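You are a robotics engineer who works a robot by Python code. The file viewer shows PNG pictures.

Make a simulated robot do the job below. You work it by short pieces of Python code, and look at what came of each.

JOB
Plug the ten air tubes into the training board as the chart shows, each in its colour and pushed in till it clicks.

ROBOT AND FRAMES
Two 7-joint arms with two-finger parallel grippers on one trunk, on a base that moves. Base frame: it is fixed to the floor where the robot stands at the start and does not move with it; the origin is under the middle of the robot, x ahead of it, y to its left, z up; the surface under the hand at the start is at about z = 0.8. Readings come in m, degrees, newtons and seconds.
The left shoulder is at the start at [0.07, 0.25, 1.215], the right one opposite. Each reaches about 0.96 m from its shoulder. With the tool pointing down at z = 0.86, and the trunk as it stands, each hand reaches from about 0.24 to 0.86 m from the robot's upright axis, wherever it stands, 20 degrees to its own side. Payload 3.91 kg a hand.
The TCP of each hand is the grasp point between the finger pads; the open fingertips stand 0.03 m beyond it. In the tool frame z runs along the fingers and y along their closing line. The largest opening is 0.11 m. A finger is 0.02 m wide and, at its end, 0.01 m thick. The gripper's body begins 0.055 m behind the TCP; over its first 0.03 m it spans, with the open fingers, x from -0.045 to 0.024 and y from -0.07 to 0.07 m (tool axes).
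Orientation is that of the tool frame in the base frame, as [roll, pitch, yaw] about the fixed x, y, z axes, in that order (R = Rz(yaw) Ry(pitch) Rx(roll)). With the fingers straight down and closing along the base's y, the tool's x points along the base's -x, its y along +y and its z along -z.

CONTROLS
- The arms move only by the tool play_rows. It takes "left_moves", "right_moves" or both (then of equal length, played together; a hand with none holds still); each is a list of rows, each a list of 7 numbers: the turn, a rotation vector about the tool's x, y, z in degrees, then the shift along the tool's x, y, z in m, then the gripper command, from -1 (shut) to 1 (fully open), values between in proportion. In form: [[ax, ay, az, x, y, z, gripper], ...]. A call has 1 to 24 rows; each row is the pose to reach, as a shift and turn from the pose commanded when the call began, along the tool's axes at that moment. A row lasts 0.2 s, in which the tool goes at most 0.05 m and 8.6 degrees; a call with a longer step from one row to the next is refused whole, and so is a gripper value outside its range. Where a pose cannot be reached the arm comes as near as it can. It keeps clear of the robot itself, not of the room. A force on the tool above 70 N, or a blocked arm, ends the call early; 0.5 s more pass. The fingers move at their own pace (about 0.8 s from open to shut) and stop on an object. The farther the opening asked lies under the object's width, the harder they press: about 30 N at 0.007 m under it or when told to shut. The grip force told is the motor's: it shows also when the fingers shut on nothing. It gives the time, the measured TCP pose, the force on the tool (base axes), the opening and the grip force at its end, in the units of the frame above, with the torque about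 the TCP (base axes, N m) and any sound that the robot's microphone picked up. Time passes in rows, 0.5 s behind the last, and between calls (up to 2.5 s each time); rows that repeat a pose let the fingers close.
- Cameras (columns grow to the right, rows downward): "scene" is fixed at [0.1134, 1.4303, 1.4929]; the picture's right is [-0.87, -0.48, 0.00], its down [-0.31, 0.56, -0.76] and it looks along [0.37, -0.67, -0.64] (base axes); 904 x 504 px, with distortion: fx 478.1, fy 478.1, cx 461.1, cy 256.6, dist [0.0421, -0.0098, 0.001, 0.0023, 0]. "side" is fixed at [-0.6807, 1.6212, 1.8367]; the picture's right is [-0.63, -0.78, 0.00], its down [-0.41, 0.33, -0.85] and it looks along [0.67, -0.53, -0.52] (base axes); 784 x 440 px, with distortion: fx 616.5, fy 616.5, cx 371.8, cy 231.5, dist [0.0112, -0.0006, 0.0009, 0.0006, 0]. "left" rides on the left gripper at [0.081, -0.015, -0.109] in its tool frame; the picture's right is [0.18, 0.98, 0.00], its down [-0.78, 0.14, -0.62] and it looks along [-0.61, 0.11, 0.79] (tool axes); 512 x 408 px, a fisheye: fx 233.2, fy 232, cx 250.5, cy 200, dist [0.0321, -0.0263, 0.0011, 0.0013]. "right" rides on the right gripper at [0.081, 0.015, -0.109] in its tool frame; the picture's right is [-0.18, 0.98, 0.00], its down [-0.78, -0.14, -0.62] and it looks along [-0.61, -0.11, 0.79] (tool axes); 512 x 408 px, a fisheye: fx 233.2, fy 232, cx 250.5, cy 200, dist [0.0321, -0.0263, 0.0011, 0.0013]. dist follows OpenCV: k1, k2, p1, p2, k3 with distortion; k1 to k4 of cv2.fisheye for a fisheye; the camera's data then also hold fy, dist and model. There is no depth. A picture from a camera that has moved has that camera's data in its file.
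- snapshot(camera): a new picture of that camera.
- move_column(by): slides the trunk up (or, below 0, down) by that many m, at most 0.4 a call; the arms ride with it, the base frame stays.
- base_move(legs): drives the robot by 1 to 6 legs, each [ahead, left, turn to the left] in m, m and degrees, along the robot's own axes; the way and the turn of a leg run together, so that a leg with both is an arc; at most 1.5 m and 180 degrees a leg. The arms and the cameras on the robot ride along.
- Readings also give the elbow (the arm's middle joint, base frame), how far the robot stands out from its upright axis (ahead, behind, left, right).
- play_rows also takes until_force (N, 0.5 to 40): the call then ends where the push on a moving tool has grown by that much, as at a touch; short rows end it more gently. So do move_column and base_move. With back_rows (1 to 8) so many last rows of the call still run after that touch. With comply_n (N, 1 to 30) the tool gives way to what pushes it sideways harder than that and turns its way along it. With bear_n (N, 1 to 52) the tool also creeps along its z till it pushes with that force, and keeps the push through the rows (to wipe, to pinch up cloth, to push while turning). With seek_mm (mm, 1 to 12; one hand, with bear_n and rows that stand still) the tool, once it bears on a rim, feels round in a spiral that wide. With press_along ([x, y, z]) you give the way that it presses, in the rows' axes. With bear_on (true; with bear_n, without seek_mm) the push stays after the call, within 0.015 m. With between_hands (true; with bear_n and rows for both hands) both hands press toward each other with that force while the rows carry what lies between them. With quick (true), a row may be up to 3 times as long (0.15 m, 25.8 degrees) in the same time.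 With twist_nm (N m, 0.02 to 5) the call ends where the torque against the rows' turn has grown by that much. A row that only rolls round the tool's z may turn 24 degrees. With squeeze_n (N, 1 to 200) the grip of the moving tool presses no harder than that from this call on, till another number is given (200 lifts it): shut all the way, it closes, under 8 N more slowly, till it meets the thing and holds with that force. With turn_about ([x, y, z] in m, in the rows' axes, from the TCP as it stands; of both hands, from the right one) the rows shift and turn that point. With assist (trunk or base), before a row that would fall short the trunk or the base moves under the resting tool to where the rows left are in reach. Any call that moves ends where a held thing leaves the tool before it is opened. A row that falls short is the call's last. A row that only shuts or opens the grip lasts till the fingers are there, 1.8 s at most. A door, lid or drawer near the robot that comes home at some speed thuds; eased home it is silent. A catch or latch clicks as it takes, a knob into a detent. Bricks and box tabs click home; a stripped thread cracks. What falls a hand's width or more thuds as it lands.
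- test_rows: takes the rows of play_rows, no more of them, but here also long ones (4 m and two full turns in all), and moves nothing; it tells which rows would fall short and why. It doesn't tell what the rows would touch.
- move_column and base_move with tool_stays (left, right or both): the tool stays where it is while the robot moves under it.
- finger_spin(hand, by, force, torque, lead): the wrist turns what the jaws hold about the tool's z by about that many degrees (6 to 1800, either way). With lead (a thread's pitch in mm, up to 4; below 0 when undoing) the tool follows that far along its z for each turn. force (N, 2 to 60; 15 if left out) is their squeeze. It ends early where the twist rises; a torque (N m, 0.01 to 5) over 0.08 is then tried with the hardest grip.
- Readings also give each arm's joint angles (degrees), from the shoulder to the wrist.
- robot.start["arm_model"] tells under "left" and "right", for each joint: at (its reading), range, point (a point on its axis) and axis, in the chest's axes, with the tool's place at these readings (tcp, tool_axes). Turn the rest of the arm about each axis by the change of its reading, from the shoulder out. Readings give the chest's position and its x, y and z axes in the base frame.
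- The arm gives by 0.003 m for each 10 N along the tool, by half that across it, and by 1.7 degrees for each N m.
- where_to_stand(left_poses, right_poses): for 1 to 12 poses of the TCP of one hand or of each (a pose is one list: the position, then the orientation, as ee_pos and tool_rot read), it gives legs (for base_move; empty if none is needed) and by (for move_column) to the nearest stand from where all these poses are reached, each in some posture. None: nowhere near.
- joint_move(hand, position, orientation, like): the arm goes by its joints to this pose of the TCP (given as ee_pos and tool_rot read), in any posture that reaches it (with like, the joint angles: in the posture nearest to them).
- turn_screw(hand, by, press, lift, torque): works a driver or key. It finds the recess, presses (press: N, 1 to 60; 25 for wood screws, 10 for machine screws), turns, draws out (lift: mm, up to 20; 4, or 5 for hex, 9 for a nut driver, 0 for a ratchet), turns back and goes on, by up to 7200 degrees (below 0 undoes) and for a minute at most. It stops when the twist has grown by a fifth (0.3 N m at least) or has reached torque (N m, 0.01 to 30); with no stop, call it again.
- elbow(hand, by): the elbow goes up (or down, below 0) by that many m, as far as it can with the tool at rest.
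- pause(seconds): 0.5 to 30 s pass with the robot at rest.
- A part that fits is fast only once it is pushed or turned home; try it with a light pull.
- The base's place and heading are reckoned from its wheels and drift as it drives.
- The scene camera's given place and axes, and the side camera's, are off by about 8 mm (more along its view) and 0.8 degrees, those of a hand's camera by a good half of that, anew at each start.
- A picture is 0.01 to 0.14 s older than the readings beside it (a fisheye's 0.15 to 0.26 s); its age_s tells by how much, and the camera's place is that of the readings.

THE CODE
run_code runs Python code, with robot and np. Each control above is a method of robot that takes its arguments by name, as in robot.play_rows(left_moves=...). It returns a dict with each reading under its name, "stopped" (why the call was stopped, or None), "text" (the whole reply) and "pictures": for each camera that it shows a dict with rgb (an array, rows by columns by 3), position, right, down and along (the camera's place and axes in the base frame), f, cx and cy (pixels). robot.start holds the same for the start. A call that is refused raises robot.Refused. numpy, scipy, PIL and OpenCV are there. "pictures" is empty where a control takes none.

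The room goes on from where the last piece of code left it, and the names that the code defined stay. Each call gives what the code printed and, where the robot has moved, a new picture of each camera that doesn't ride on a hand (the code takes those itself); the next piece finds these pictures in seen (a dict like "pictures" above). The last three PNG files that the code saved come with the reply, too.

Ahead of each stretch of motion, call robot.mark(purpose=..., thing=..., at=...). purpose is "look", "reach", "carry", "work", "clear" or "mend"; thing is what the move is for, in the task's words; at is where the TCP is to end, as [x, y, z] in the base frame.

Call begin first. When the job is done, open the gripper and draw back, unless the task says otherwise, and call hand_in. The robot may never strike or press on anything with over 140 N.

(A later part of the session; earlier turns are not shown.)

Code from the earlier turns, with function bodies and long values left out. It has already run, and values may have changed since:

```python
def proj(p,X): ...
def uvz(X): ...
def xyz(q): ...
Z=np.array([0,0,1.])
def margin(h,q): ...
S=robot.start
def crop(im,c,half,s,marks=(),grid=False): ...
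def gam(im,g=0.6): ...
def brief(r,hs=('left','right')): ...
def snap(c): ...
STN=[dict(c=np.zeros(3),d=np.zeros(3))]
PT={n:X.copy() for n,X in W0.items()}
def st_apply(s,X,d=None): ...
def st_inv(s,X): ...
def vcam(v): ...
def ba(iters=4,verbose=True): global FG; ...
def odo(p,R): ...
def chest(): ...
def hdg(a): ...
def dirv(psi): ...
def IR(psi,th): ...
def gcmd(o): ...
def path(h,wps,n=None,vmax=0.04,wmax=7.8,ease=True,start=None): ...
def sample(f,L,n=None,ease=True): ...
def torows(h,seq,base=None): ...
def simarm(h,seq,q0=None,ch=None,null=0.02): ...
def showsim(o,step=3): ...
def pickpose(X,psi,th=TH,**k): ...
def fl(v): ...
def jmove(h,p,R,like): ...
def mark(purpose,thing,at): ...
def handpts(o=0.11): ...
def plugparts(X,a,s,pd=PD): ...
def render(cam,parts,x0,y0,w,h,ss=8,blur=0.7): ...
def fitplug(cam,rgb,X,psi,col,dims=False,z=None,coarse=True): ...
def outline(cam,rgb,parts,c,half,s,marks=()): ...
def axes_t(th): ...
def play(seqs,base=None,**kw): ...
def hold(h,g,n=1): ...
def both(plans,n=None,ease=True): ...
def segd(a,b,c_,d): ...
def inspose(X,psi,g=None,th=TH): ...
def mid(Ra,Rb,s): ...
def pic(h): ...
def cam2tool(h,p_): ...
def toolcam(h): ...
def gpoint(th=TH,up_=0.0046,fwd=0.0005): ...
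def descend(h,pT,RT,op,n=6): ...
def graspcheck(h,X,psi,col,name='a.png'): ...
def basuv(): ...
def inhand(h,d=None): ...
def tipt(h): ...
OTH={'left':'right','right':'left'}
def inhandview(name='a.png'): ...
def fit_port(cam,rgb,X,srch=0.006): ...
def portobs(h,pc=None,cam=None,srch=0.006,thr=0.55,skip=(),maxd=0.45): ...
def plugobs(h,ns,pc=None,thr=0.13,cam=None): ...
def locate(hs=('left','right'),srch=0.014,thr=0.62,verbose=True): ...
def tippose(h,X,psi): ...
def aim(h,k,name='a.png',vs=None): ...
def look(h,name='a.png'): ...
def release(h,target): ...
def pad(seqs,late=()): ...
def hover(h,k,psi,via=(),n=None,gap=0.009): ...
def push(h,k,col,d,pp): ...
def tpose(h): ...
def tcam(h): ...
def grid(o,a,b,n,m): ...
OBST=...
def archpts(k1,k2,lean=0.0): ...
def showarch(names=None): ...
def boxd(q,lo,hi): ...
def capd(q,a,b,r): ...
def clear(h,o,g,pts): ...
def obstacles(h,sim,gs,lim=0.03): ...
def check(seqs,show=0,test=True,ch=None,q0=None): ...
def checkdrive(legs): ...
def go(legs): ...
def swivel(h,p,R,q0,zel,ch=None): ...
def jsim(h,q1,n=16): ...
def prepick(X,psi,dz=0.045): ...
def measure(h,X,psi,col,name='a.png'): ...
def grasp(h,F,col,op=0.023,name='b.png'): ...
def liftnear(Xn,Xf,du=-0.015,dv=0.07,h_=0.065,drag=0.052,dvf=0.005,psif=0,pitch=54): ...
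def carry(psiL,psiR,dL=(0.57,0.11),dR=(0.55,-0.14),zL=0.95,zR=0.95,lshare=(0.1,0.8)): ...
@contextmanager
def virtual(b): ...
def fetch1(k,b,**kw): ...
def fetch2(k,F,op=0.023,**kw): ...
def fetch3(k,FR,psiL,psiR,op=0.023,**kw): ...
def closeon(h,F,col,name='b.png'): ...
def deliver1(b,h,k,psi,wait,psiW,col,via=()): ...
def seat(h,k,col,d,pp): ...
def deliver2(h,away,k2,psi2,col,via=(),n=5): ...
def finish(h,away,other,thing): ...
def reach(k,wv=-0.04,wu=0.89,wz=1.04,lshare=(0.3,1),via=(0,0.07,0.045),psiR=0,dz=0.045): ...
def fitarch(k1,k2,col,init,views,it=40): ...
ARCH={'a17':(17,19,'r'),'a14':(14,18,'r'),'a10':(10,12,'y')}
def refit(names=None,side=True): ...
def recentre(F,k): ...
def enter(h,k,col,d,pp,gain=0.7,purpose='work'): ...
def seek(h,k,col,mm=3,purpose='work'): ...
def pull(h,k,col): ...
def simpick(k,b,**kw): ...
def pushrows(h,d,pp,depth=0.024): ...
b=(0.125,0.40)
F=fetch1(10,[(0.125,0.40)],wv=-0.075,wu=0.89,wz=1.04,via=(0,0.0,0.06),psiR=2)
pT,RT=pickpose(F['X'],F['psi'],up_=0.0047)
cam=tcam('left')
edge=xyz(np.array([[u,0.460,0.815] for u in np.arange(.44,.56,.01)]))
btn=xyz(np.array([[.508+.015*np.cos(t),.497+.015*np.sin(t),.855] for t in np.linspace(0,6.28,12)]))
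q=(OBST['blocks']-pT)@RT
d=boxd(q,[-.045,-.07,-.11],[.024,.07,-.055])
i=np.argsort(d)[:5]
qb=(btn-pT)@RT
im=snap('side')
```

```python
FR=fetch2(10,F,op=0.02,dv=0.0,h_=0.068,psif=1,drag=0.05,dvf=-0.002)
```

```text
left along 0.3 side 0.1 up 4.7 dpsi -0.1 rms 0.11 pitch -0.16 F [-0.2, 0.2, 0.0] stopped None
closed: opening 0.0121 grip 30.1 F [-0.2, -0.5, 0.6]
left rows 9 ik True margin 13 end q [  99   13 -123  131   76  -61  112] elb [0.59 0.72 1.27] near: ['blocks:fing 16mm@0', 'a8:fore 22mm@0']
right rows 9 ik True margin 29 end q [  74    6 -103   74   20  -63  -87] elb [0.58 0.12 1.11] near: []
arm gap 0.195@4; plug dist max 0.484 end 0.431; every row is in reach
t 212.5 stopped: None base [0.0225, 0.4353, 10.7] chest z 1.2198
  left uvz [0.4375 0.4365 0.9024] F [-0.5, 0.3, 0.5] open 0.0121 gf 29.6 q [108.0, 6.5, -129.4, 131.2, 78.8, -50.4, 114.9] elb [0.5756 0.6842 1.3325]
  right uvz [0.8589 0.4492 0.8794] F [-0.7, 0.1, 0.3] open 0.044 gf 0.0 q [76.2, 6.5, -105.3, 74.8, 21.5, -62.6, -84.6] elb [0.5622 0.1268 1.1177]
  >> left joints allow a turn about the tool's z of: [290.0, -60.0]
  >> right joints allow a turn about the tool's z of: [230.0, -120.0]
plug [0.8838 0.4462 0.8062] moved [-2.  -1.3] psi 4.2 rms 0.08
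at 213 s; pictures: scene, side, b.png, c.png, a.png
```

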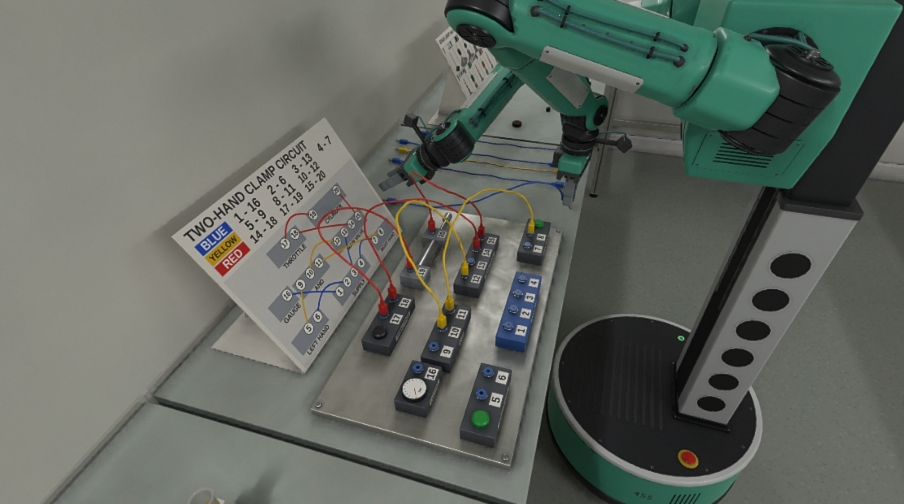

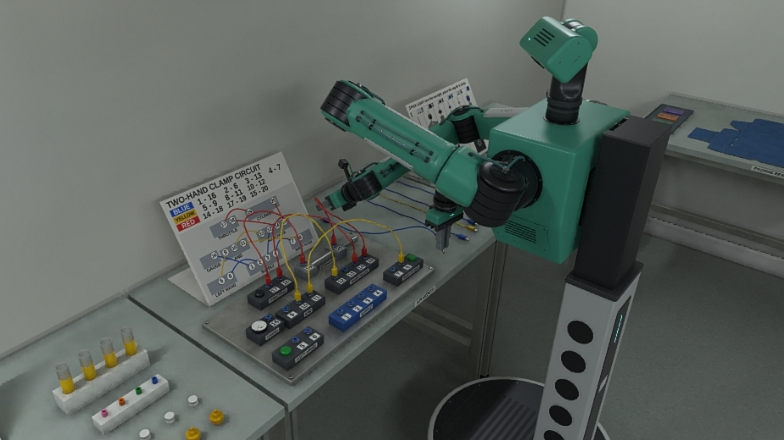

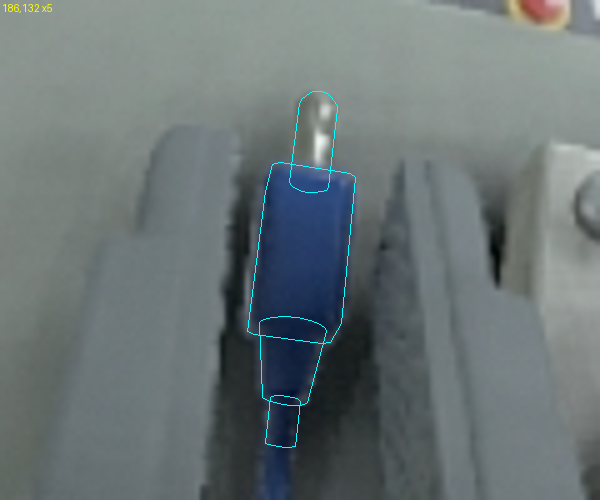

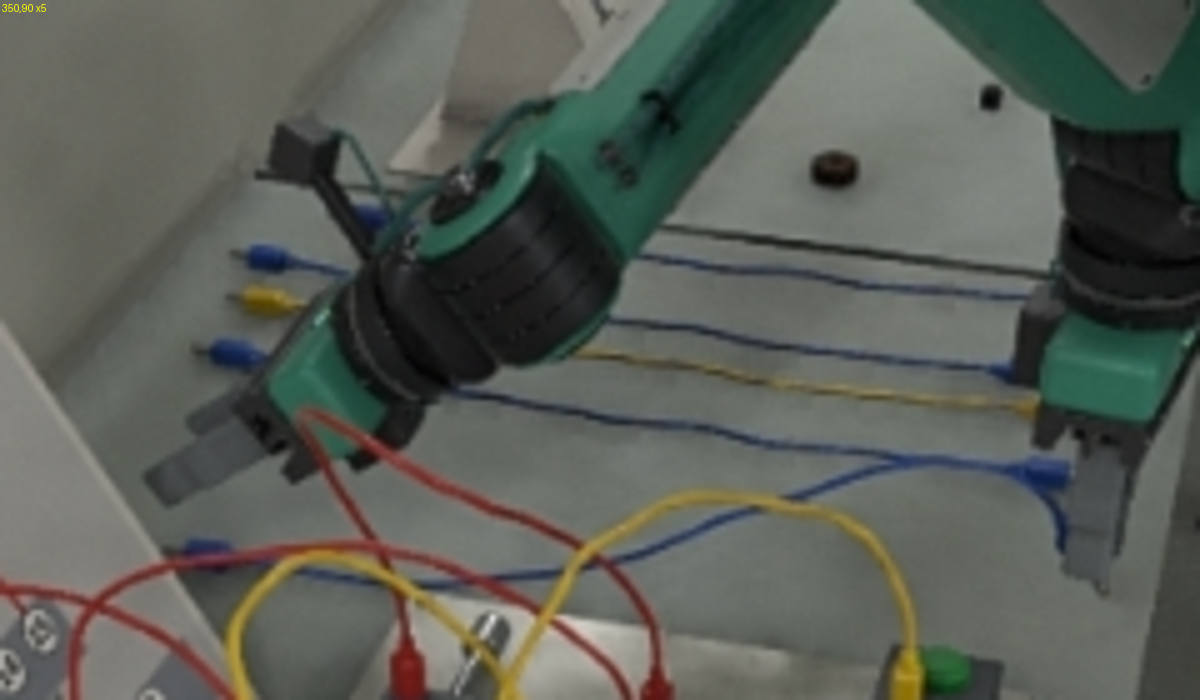

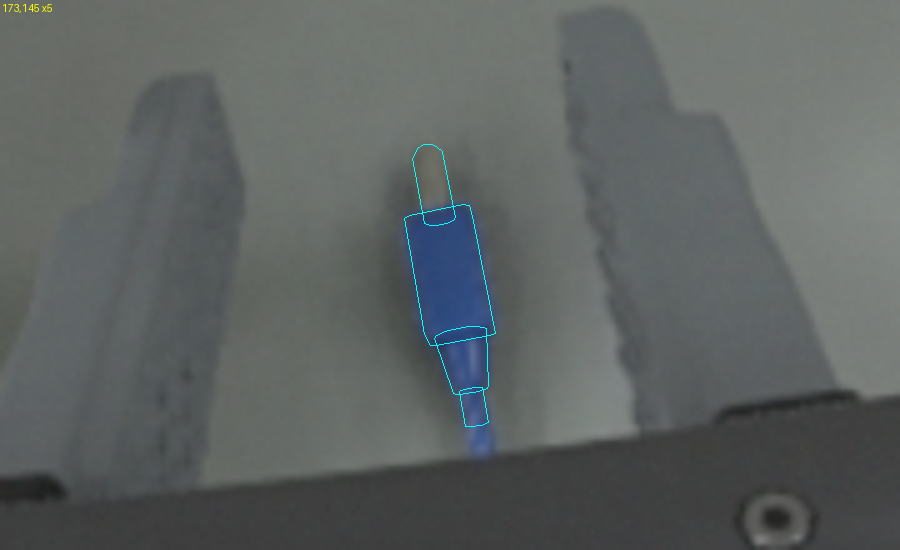

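```python
ok=fetch3(10,FR,-5,12,dL=(0.56,0.11),dR=(0.56,-0.14),zL=1.05,zR=1.05)
if ok:
    b=(-0.05,0.745);checkdrive([b])
    with virtual(b):
        for psi in(0,8):
            s1=hover('right',13,psi,via=[(*inspose(xyz([0.545,0.665,0.96]),psi),0)],n=5)
            f_,L=path('left',[(*inspose(xyz([0.52,0.885,0.96]),-15),0)])
            check(pad({'right':s1,'left':sample(f_,L,len(s1))}))
```

```text
right along 0.3 side -1.2 up 5.9 dpsi 1.2 rms 0.12 pitch -0.04 F [0.9, 0.3, -0.3] stopped None
closed: opening 0.0121 grip 29.7 F [0.3, -0.5, -0.1]
left rows 23 ik True margin 11 end q [ 114   37 -116  128   60  -69   95] elb [0.51 0.87 1.35] near: []
right rows 23 ik True margin 8 end q [  50   31  -43  128   39 -106   49] elb [ 0.47 -0.05  1.  ] near: []
arm gap 0.172@9; plug dist max 0.423 end 0.250; every row is in reach
t 219.8 stopped: None base [0.0226, 0.4353, 10.7] chest z 1.2173
  left uvz [0.657  0.5243 1.0676] F [0.3, -0.6, 0.0] open 0.0121 gf 29.9 q [122.7, 33.0, -124.9, 128.4, 62.1, -61.9, 99.5] elb [0.4967 0.8611 1.3948]
  right uvz [0.6535 0.269  1.0702] F [0.9, 0.8, 0.5] open 0.0121 gf 29.2 q [54.0, 34.2, -47.5, 128.6, 42.7, -104.0, 52.6] elb [ 0.4493 -0.0525  1.0303]
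  >> left joints allow a turn about the tool's z of: [280.0, -80.0]
  >> right joints allow a turn about the tool's z of: [130.0, -250.0]
drive left near: []
drive right near: []
left rows 7 ik True margin 16 end q [ 107   42 -125  126   45  -55   88] elb [0.32 1.24 1.3 ] near: []
right rows 7 ik True margin 11 end q [ 50  23 -63 101  23 -86  61] elb [0.31 0.35 0.98] near: ['a14:fing 20mm@5', 'a10:fing 22mm@6', 'a15:body 23mm@6', 'a8:body 0mm@6']
arm gap 0.212@3; plug dist max 0.251 end 0.251; every row is in reach
left rows 7 ik True margin 16 end q [ 107   42 -125  126   45  -55   88] elb [0.32 1.24 1.3 ] near: []
right rows 7 ik True margin 12 end q [ 49  25 -62 102  26 -82  53] elb [0.3  0.33 0.98] near: ['a14:fing 17mm@5', 'a10:fing 24mm@6', 'a15:body 18mm@6', 'a8:body 0mm@5']
arm gap 0.216@2; plug dist max 0.251 end 0.251; every row is in reach
at 220 s; pictures: scene, side, b.png, a.png
```

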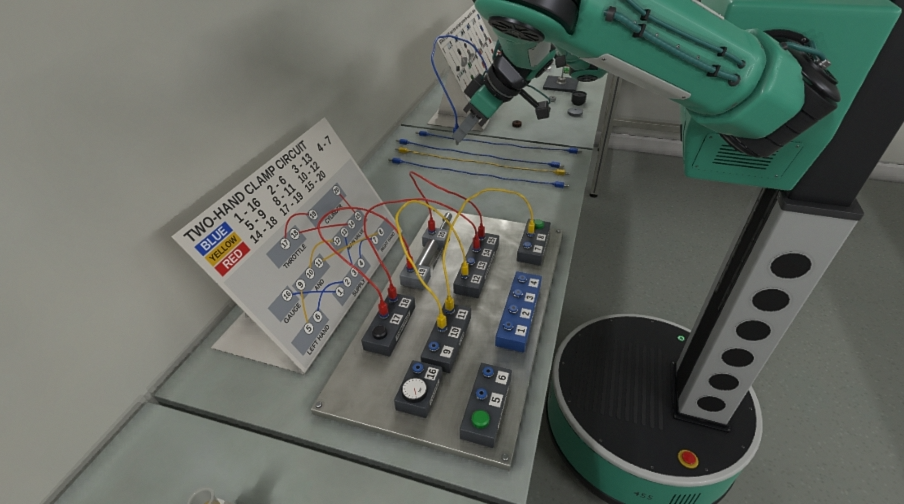

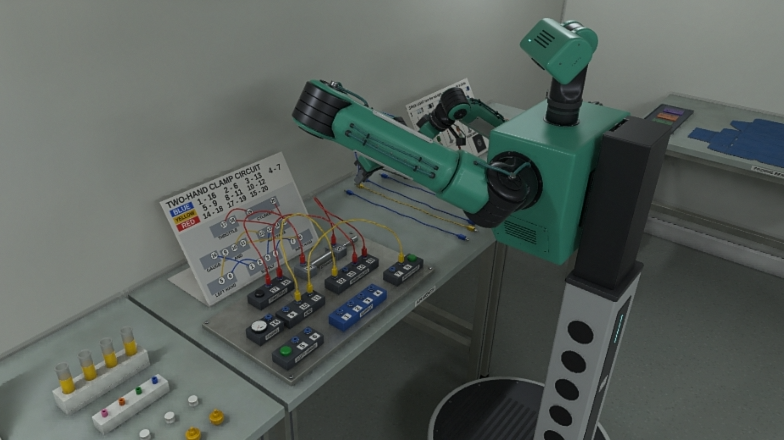

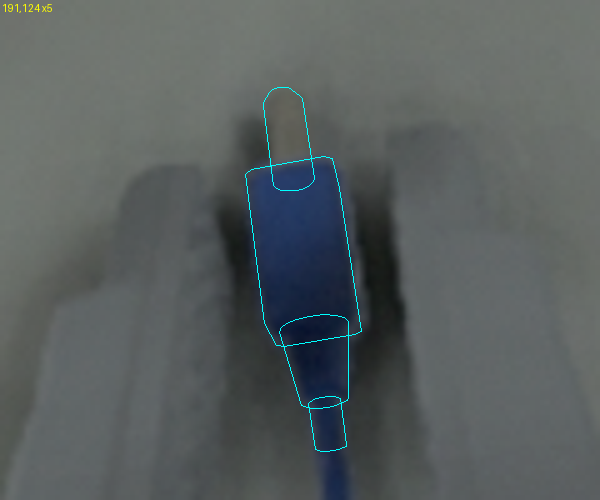

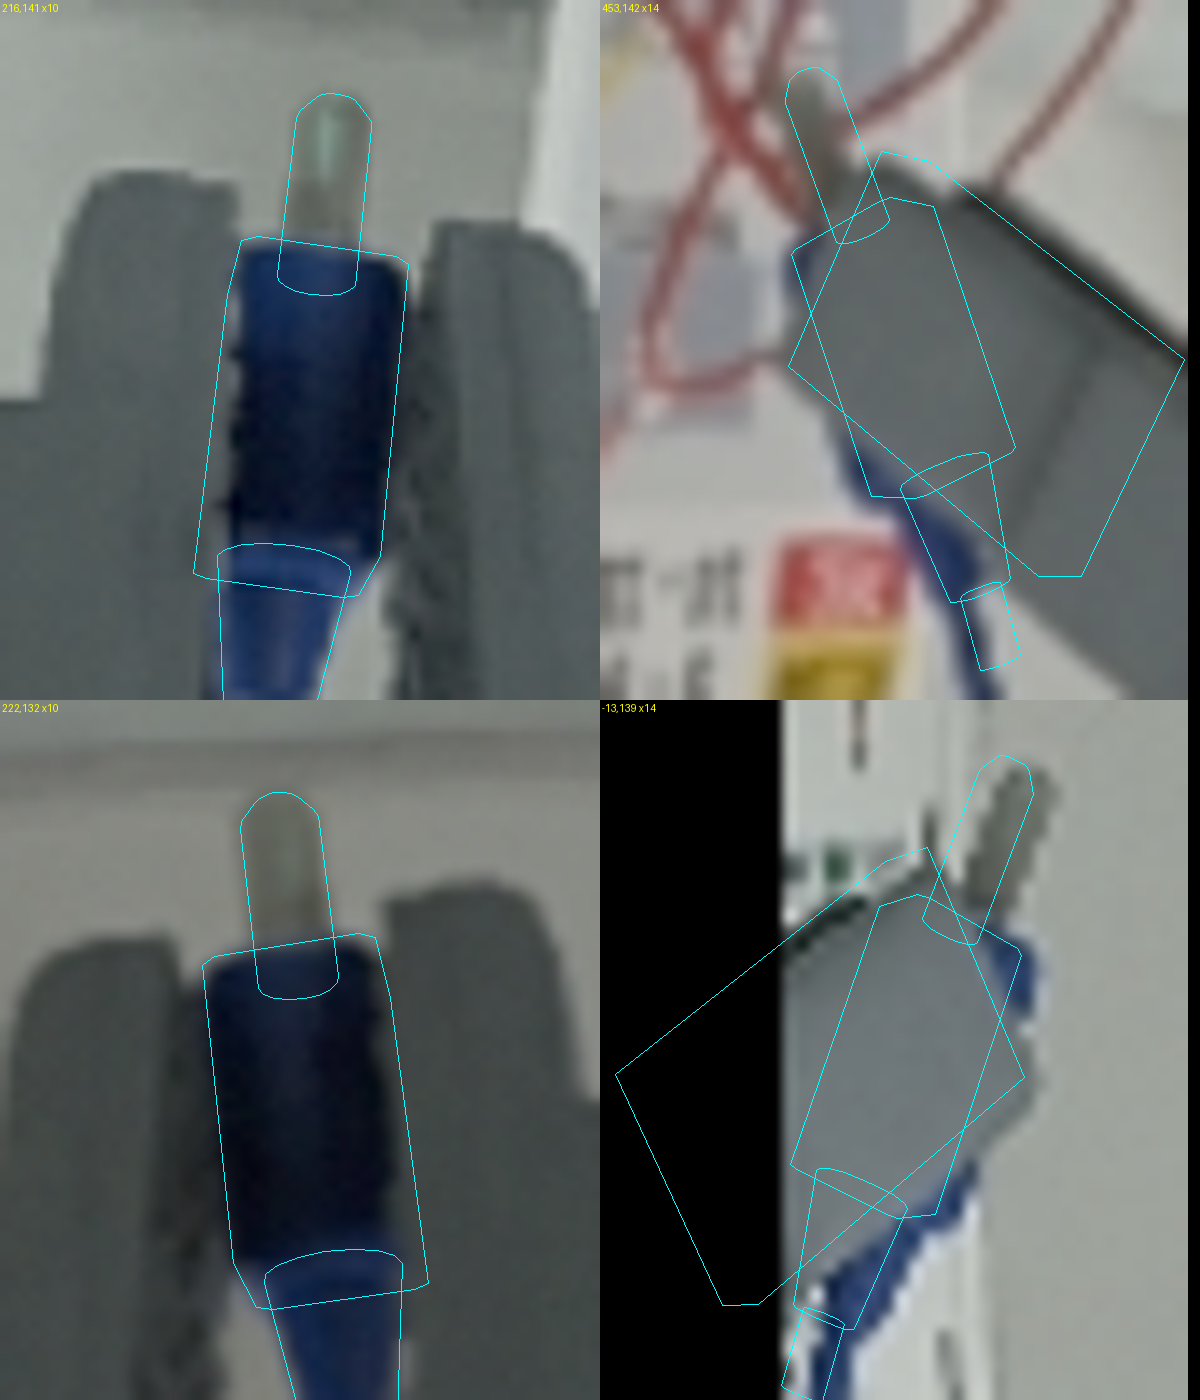

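```python
d,pp=deliver1([(-0.05,0.745)],'right',13,0,[0.52,0.885,0.96],-12,'blue',via=[(*inspose(xyz([0.545,0.665,0.955]),0),0)])
```

```text
base [-0.056  0.748] hdg 10.3 stopped None
left ports ['p1', 'p2', 'p3', 'p4', 'p5', 'p6', 'p7', 'p9', 'p13', 'p16'] bad [] rms 0.14 nz [ 0.3 -0.6  0.  -0.9 -0.6 -0.1]
right ports ['p1', 'p2', 'p3', 'p4', 'p6', 'p7', 'p13'] bad [] rms 0.12 nz [-0.4  0.7  0.4  1.   0.6  0.1]
station [ 0.0135 -0.0207  0.0205] z {'p': 0.8519, 'n': 0.8065, 's': 0.8183}
left rows 7 ik True margin 16 end q [ 107   40 -125  126   46  -58   92] elb [0.33 1.24 1.3 ] near: []
right rows 7 ik True margin 12 end q [ 50  24 -62 101  23 -86  60] elb [0.3  0.35 0.98] near: ['a14:fing 20mm@5', 'a10:fing 22mm@6', 'a15:body 23mm@6', 'a8:body 0mm@6']
arm gap 0.215@3; plug dist max 0.251 end 0.251; every row is in reach
t 224.6 stopped: None base [-0.2253, 0.7444, 10.3] chest z 1.2142
  left uvz [0.4933 0.9013 0.9767] F [0.3, 0.0, 0.6] open 0.0121 gf 30.4 q [107.5, 39.6, -124.8, 126.7, 45.6, -58.6, 93.0] elb [0.3366 1.2539 1.2967]
  right uvz [0.5821 0.675  0.9053] F [-0.1, -0.3, -0.9] open 0.0121 gf 30.0 q [47.9, 23.7, -59.9, 102.7, 22.1, -87.6, 58.6] elb [0.2834 0.3702 0.9688]
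  >> left joints allow a turn about the tool's z of: [280.0, -170.0]
  >> right joints allow a turn about the tool's z of: [150.0, -290.0]
right ports ['p7', 'p13'] bad [] rms 0.10 nz [-0.1  0.1  0.4  0.6 -0.6  0.2]
left ports ['p1', 'p2', 'p3', 'p4', 'p5', 'p6', 'p9', 'p16'] bad [] rms 0.11 nz [ 0.2 -0.2  0.2 -0.4 -0.6  0.4]
station [ 0.0136 -0.0204  0.0201] z {'p': 0.8519, 'n': 0.8066, 's': 0.8183}
port-tip uvz mm [ -0.6  -0.1 -10.3] axis [-0.07 -0.08]
at 225 s; pictures: scene, side, a.png
```

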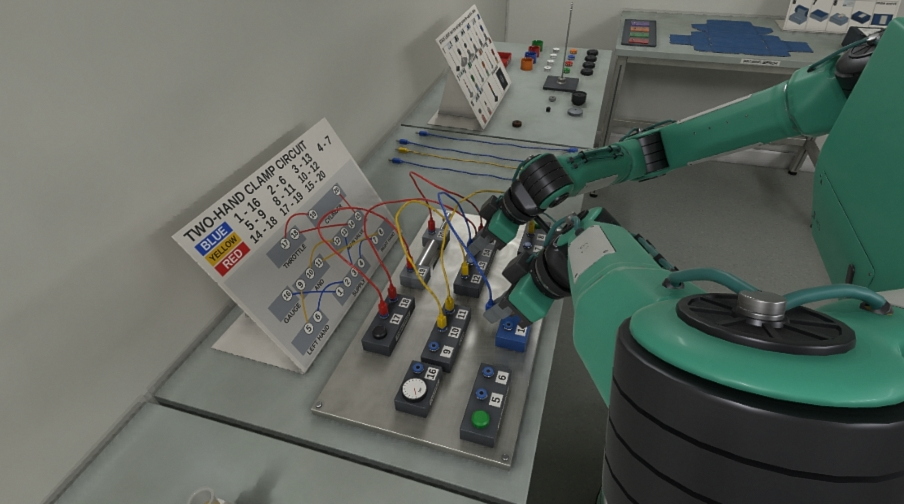

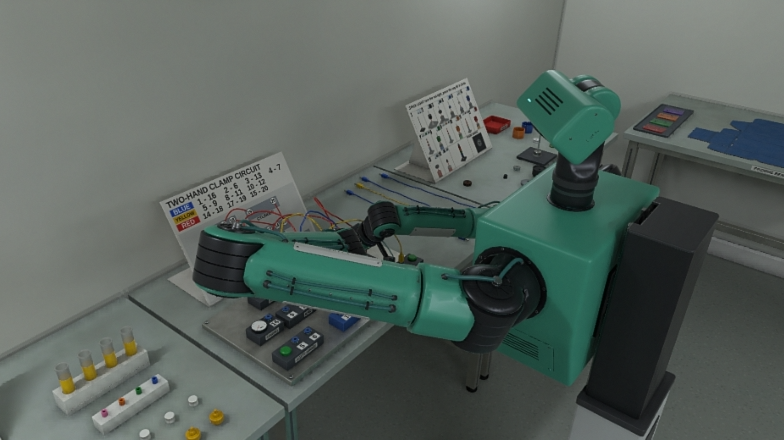

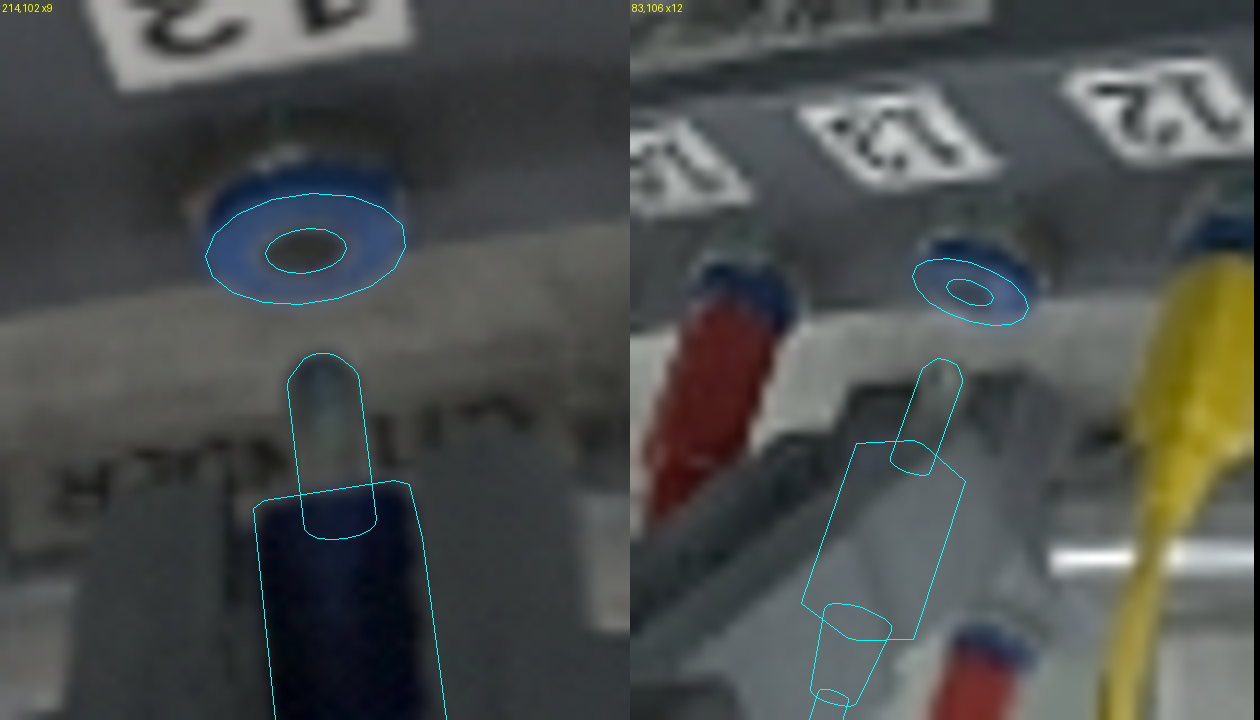

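```python
ok=seat('right',13,'blue',d,pp)
```

```text
t 226.7 stopped: None base [-0.2253, 0.7443, 10.3] chest z 1.2148
  right uvz [0.5807 0.6751 0.8817] F [-1.9, -3.2, 24.1] open 0.0121 gf 29.7 q [45.7, 23.6, -60.7, 101.2, 19.3, -84.5, 59.0] elb [0.272  0.369  0.9626]
  >> right joints allow a turn about the tool's z of: [150.0, -290.0]
  >> heard: snap
went down 23.6 mm, gap was 10.3
pull: F [-3.7, -3.4, 2.2] went up -0.2 mm []
pull: F [-3.1, -3.4, -5.7] went up 0.8 mm []
port 13 holds True
at 228 s; pictures: scene, side, b.png
```

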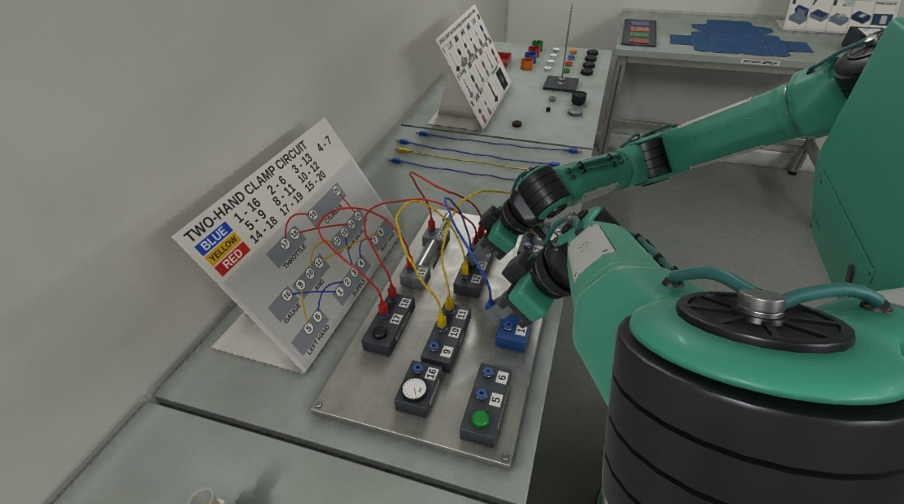

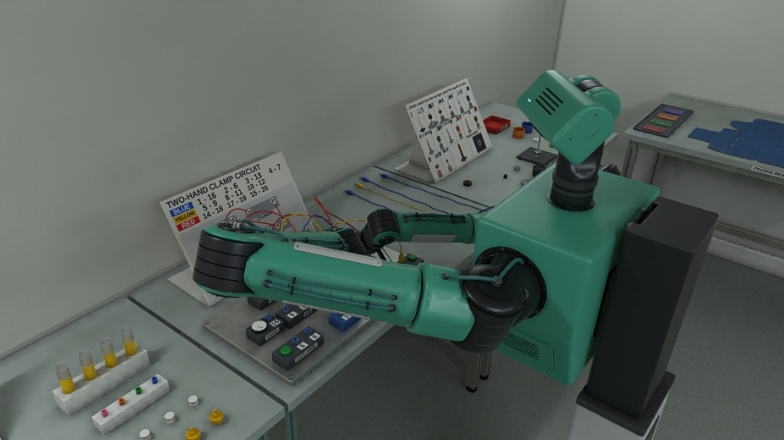

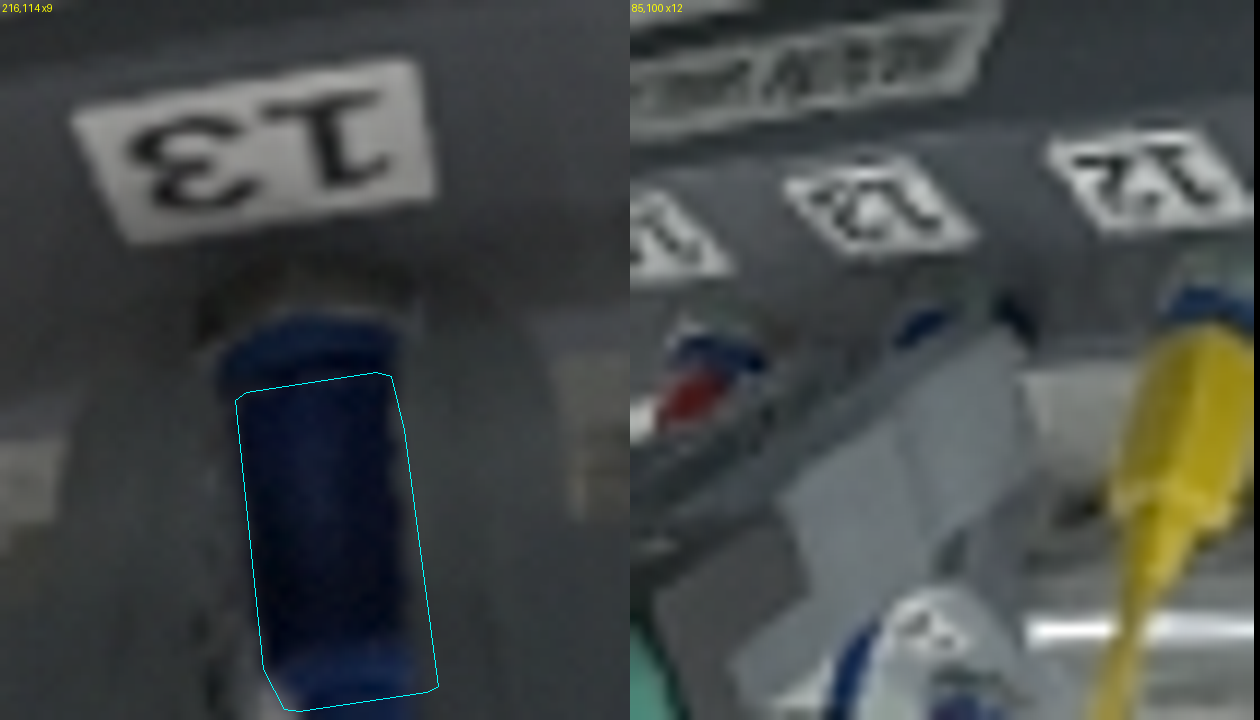

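```python
def dry2(h,away,k2,psi2,via=(),n=5):
    s1=release(h,away)
    seqs=pad({h:s1,OTH[h]:hover(OTH[h],k2,psi2,via=via,n=n)},late=[OTH[h]]);return check(seqs)
for aw,ps in[([0.475,0.53,1.0],12),([0.47,0.53,1.02],12),([0.46,0.52,1.0],15)]:
    dry2('right',inspose(xyz(aw),ps),3,-12);print()
```

```text
left rows 10 ik True margin 18 end q [  90   17 -115  114   40  -71  102] elb [0.41 1.09 1.2 ] near: []
right rows 10 ik True margin 9 end q [ 46  53 -47 135  46 -89  52] elb [0.2  0.18 1.05] near: ['blocks:fing 9mm@0', 'a14:fing 16mm@0', 'a10:fing 16mm@0', 'a15:body 17mm@0', 'a8:body 8mm@0']
arm gap 0.184@7; plug dist max 0.259 end 0.230; every row is in reach

left rows 10 ik True margin 18 end q [  90   17 -115  114   40  -71  102] elb [0.41 1.09 1.2 ] near: []
right rows 10 ik True margin 8 end q [ 48  53 -46 136  48 -92  52] elb [0.21 0.19 1.05] near: ['blocks:fing 9mm@0', 'a14:fing 16mm@0', 'a10:fing 16mm@0', 'a15:body 17mm@0', 'a8:body 8mm@0']
arm gap 0.186@7; plug dist max 0.259 end 0.242; every row is in reach

left rows 10 ik True margin 18 end q [  90   17 -115  114   40  -71  102] elb [0.41 1.09 1.2 ] near: []
right rows 10 ik True margin 7 end q [ 44  57 -46 137  48 -85  49] elb [0.18 0.17 1.06] near: ['blocks:fing 9mm@0', 'a14:fing 16mm@0', 'a10:fing 16mm@0', 'a15:body 17mm@0', 'a8:body 8mm@0']
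arm gap 0.192@7; plug dist max 0.259 end 0.241; every row is in reach
at 228 s; pictures: scene, side
```

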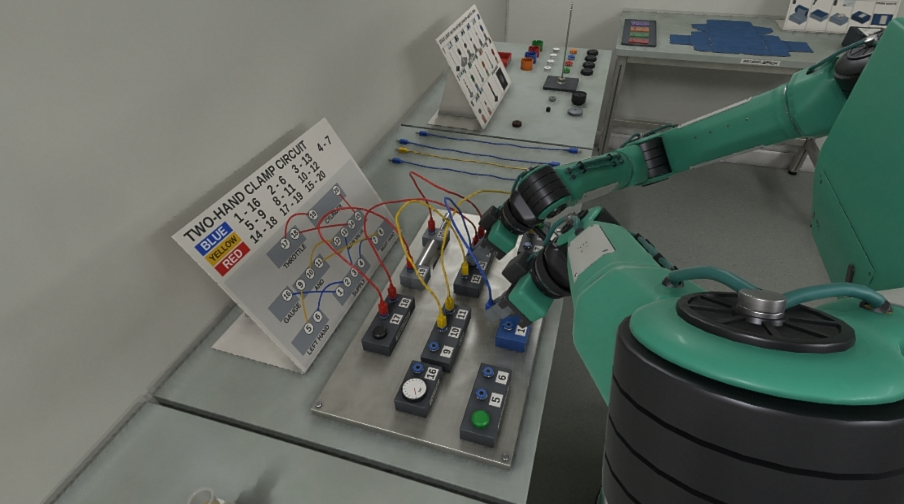

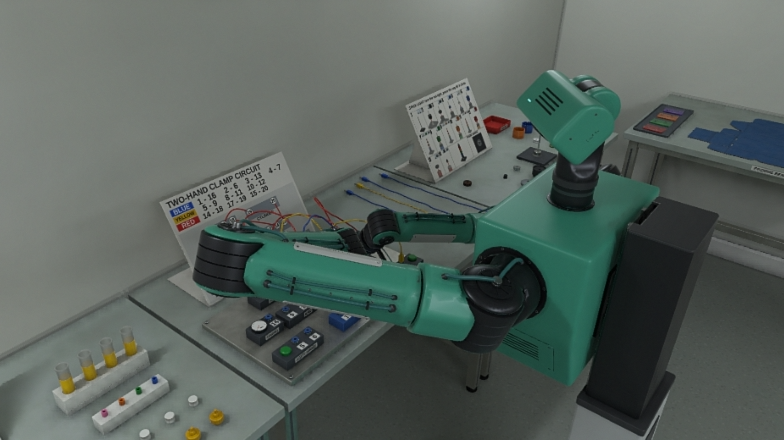

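```python
d,pp=deliver2('right',inspose(xyz([0.48,0.53,1.01]),12),3,-12,'blue',n=6)
```

```text
left rows 10 ik True margin 18 end q [  90   17 -115  114   40  -71  102] elb [0.41 1.09 1.2 ] near: []
right rows 10 ik True margin 9 end q [ 47  53 -47 135  47 -90  51] elb [0.21 0.19 1.05] near: ['blocks:fing 9mm@0', 'a14:fing 16mm@0', 'a10:fing 16mm@0', 'a15:body 17mm@0', 'a8:body 8mm@0']
arm gap 0.185@7; plug dist max 0.259 end 0.235; every row is in reach
t 230.8 stopped: None base [-0.2253, 0.7444, 10.3] chest z 1.2152
  left uvz [0.4726 0.7447 0.9053] F [-1.0, 1.0, -0.6] open 0.0121 gf 29.8 q [94.7, 14.4, -120.3, 114.4, 41.6, -67.3, 107.6] elb [0.411  1.0942 1.2361]
  right uvz [0.443  0.5381 1.0279] F [-0.5, 0.3, 0.6] open 0.0218 gf 0.0 q [44.2, 52.5, -43.9, 136.0, 45.5, -90.6, 51.0] elb [0.1797 0.2075 1.0481]
  >> left joints allow a turn about the tool's z of: [310.0, -150.0]
  >> right joints allow a turn about the tool's z of: [160.0, -240.0]
left ports ['p1', 'p2', 'p3', 'p4', 'p5', 'p6', 'p7', 'p9'] bad [] rms 0.18 nz [ 0.4 -0.4 -0.1 -0.8 -0.4  1.4]
right ports ['p1', 'p2', 'p3', 'p4', 'p7'] bad [] rms 0.21 nz [ 0.1 -0.2 -0.2 -0.9  0.  -0.3]
station [ 0.0141 -0.021   0.0203] z {'p': 0.852, 'n': 0.8066, 's': 0.8184}
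port-tip uvz mm [  0.4   1.3 -10.1] axis [-0.   -0.19]
at 231 s; pictures: scene, side, a.png
```

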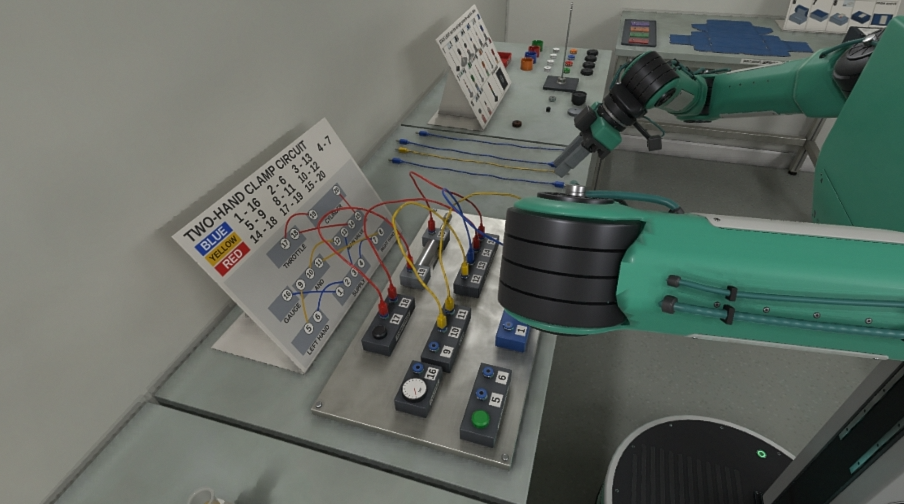

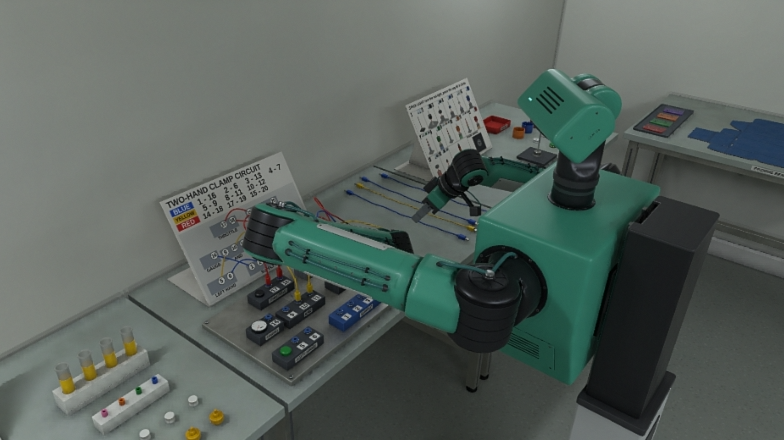

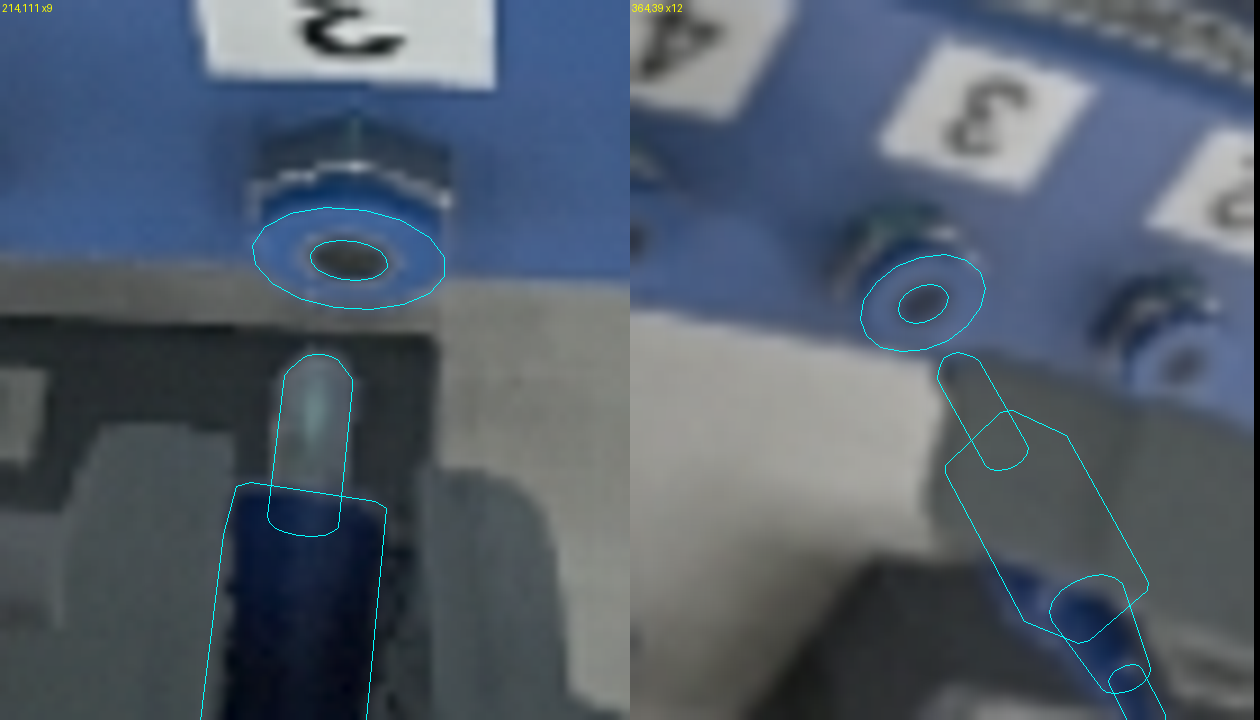

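```python
ok=seat('left',3,'blue',d,pp)
```

```text
t 232.7 stopped: None base [-0.2253, 0.7444, 10.3] chest z 1.2182
  left uvz [0.4719 0.7462 0.8812] F [-0.8, 1.1, 26.6] open 0.0121 gf 29.3 q [91.6, 13.7, -122.0, 112.8, 37.0, -67.0, 109.4] elb [0.4145 1.0887 1.22  ]
  >> left joints allow a turn about the tool's z of: [310.0, -150.0]
  >> heard: snap
went down 24.1 mm, gap was 10.1
pull: F [-2.0, -1.0, -4.5] went up 1.3 mm []
port 3 holds True
at 233 s; pictures: scene, side, b.png
```

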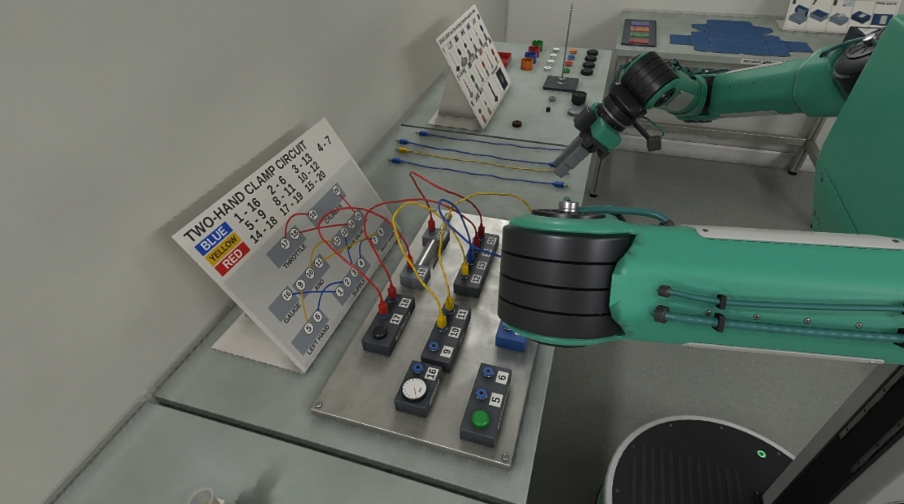

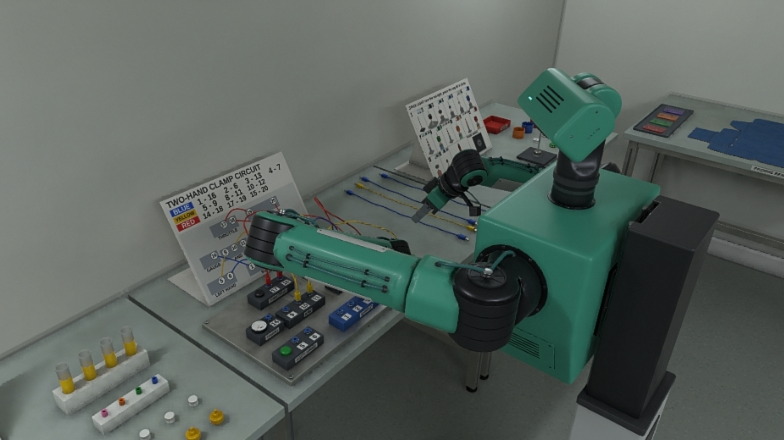

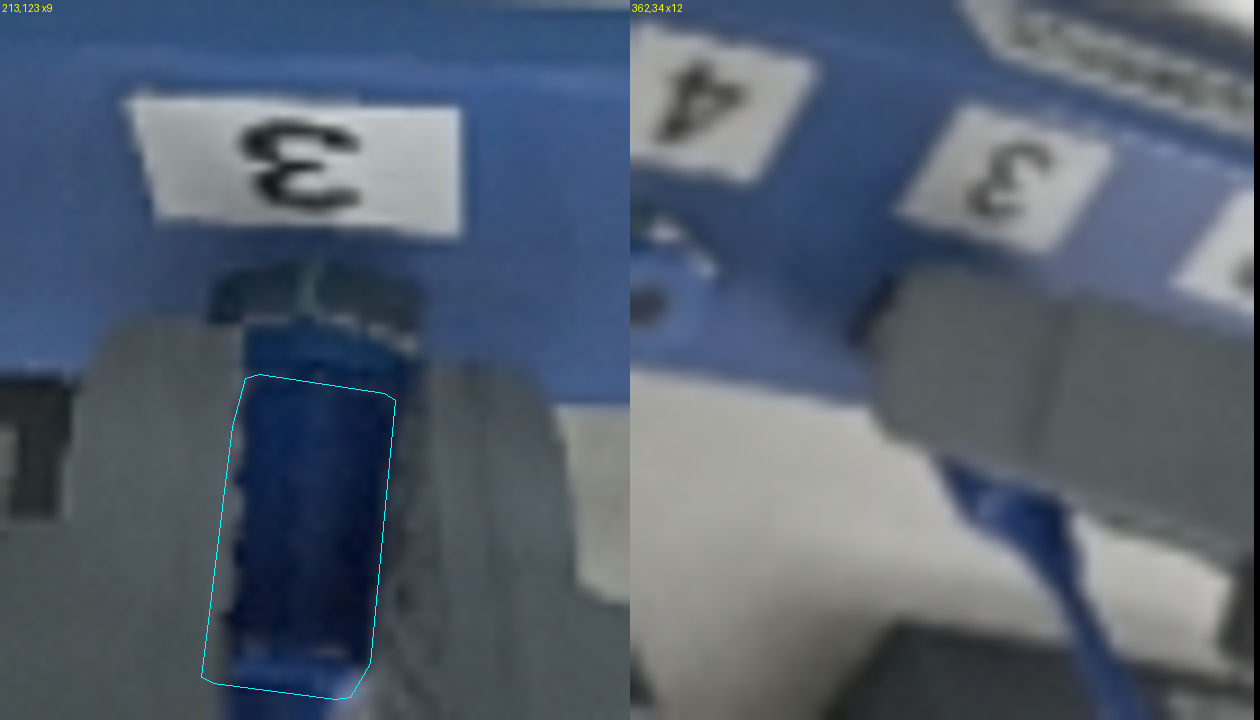

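```python
ub,vb=basuv()
OBST['a3']=archpts(3,13,15);ARCH['a3']=(3,13,'b')
s1=release('left',(xyz([ub+0.44,vb+0.10,1.12]),IR(-5,0)))
if check({'left':s1}):
    mark('clear','blue air tube in ports 3 and 13',s1[-1][0]);r=play({'left':s1});brief(r,['left'])
    refit(['a3'],side=False)
```

```text
left rows 10 ik True margin 17 end q [112  37 -98 123 107 -85  80] elb [0.34 1.22 1.34] near: ['blocks:fing 7mm@0', 'a3:fing 0mm@0']
arm gap 0.232@0; plug dist max 0.344 end 0.344; every row is in reach
t 235.8 stopped: None base [-0.2253, 0.7444, 10.3] chest z 1.218
  left uvz [0.3768 0.8676 1.1225] F [0.3, -0.5, -0.6] open 0.0218 gf 0.1 q [115.3, 36.6, -101.1, 124.5, 108.5, -82.0, 80.2] elb [0.3286 1.2354 1.3543]
  >> left joints allow a turn about the tool's z of: [250.0, -120.0]
a3 [[0.512, 0.735, 0.924], [0.552, 0.782, 0.98], [0.6, 0.769, 1.031], [0.63, 0.7, 1.002], [0.619, 0.665, 0.927]]
at 236 s; pictures: scene, side, arch.png
```

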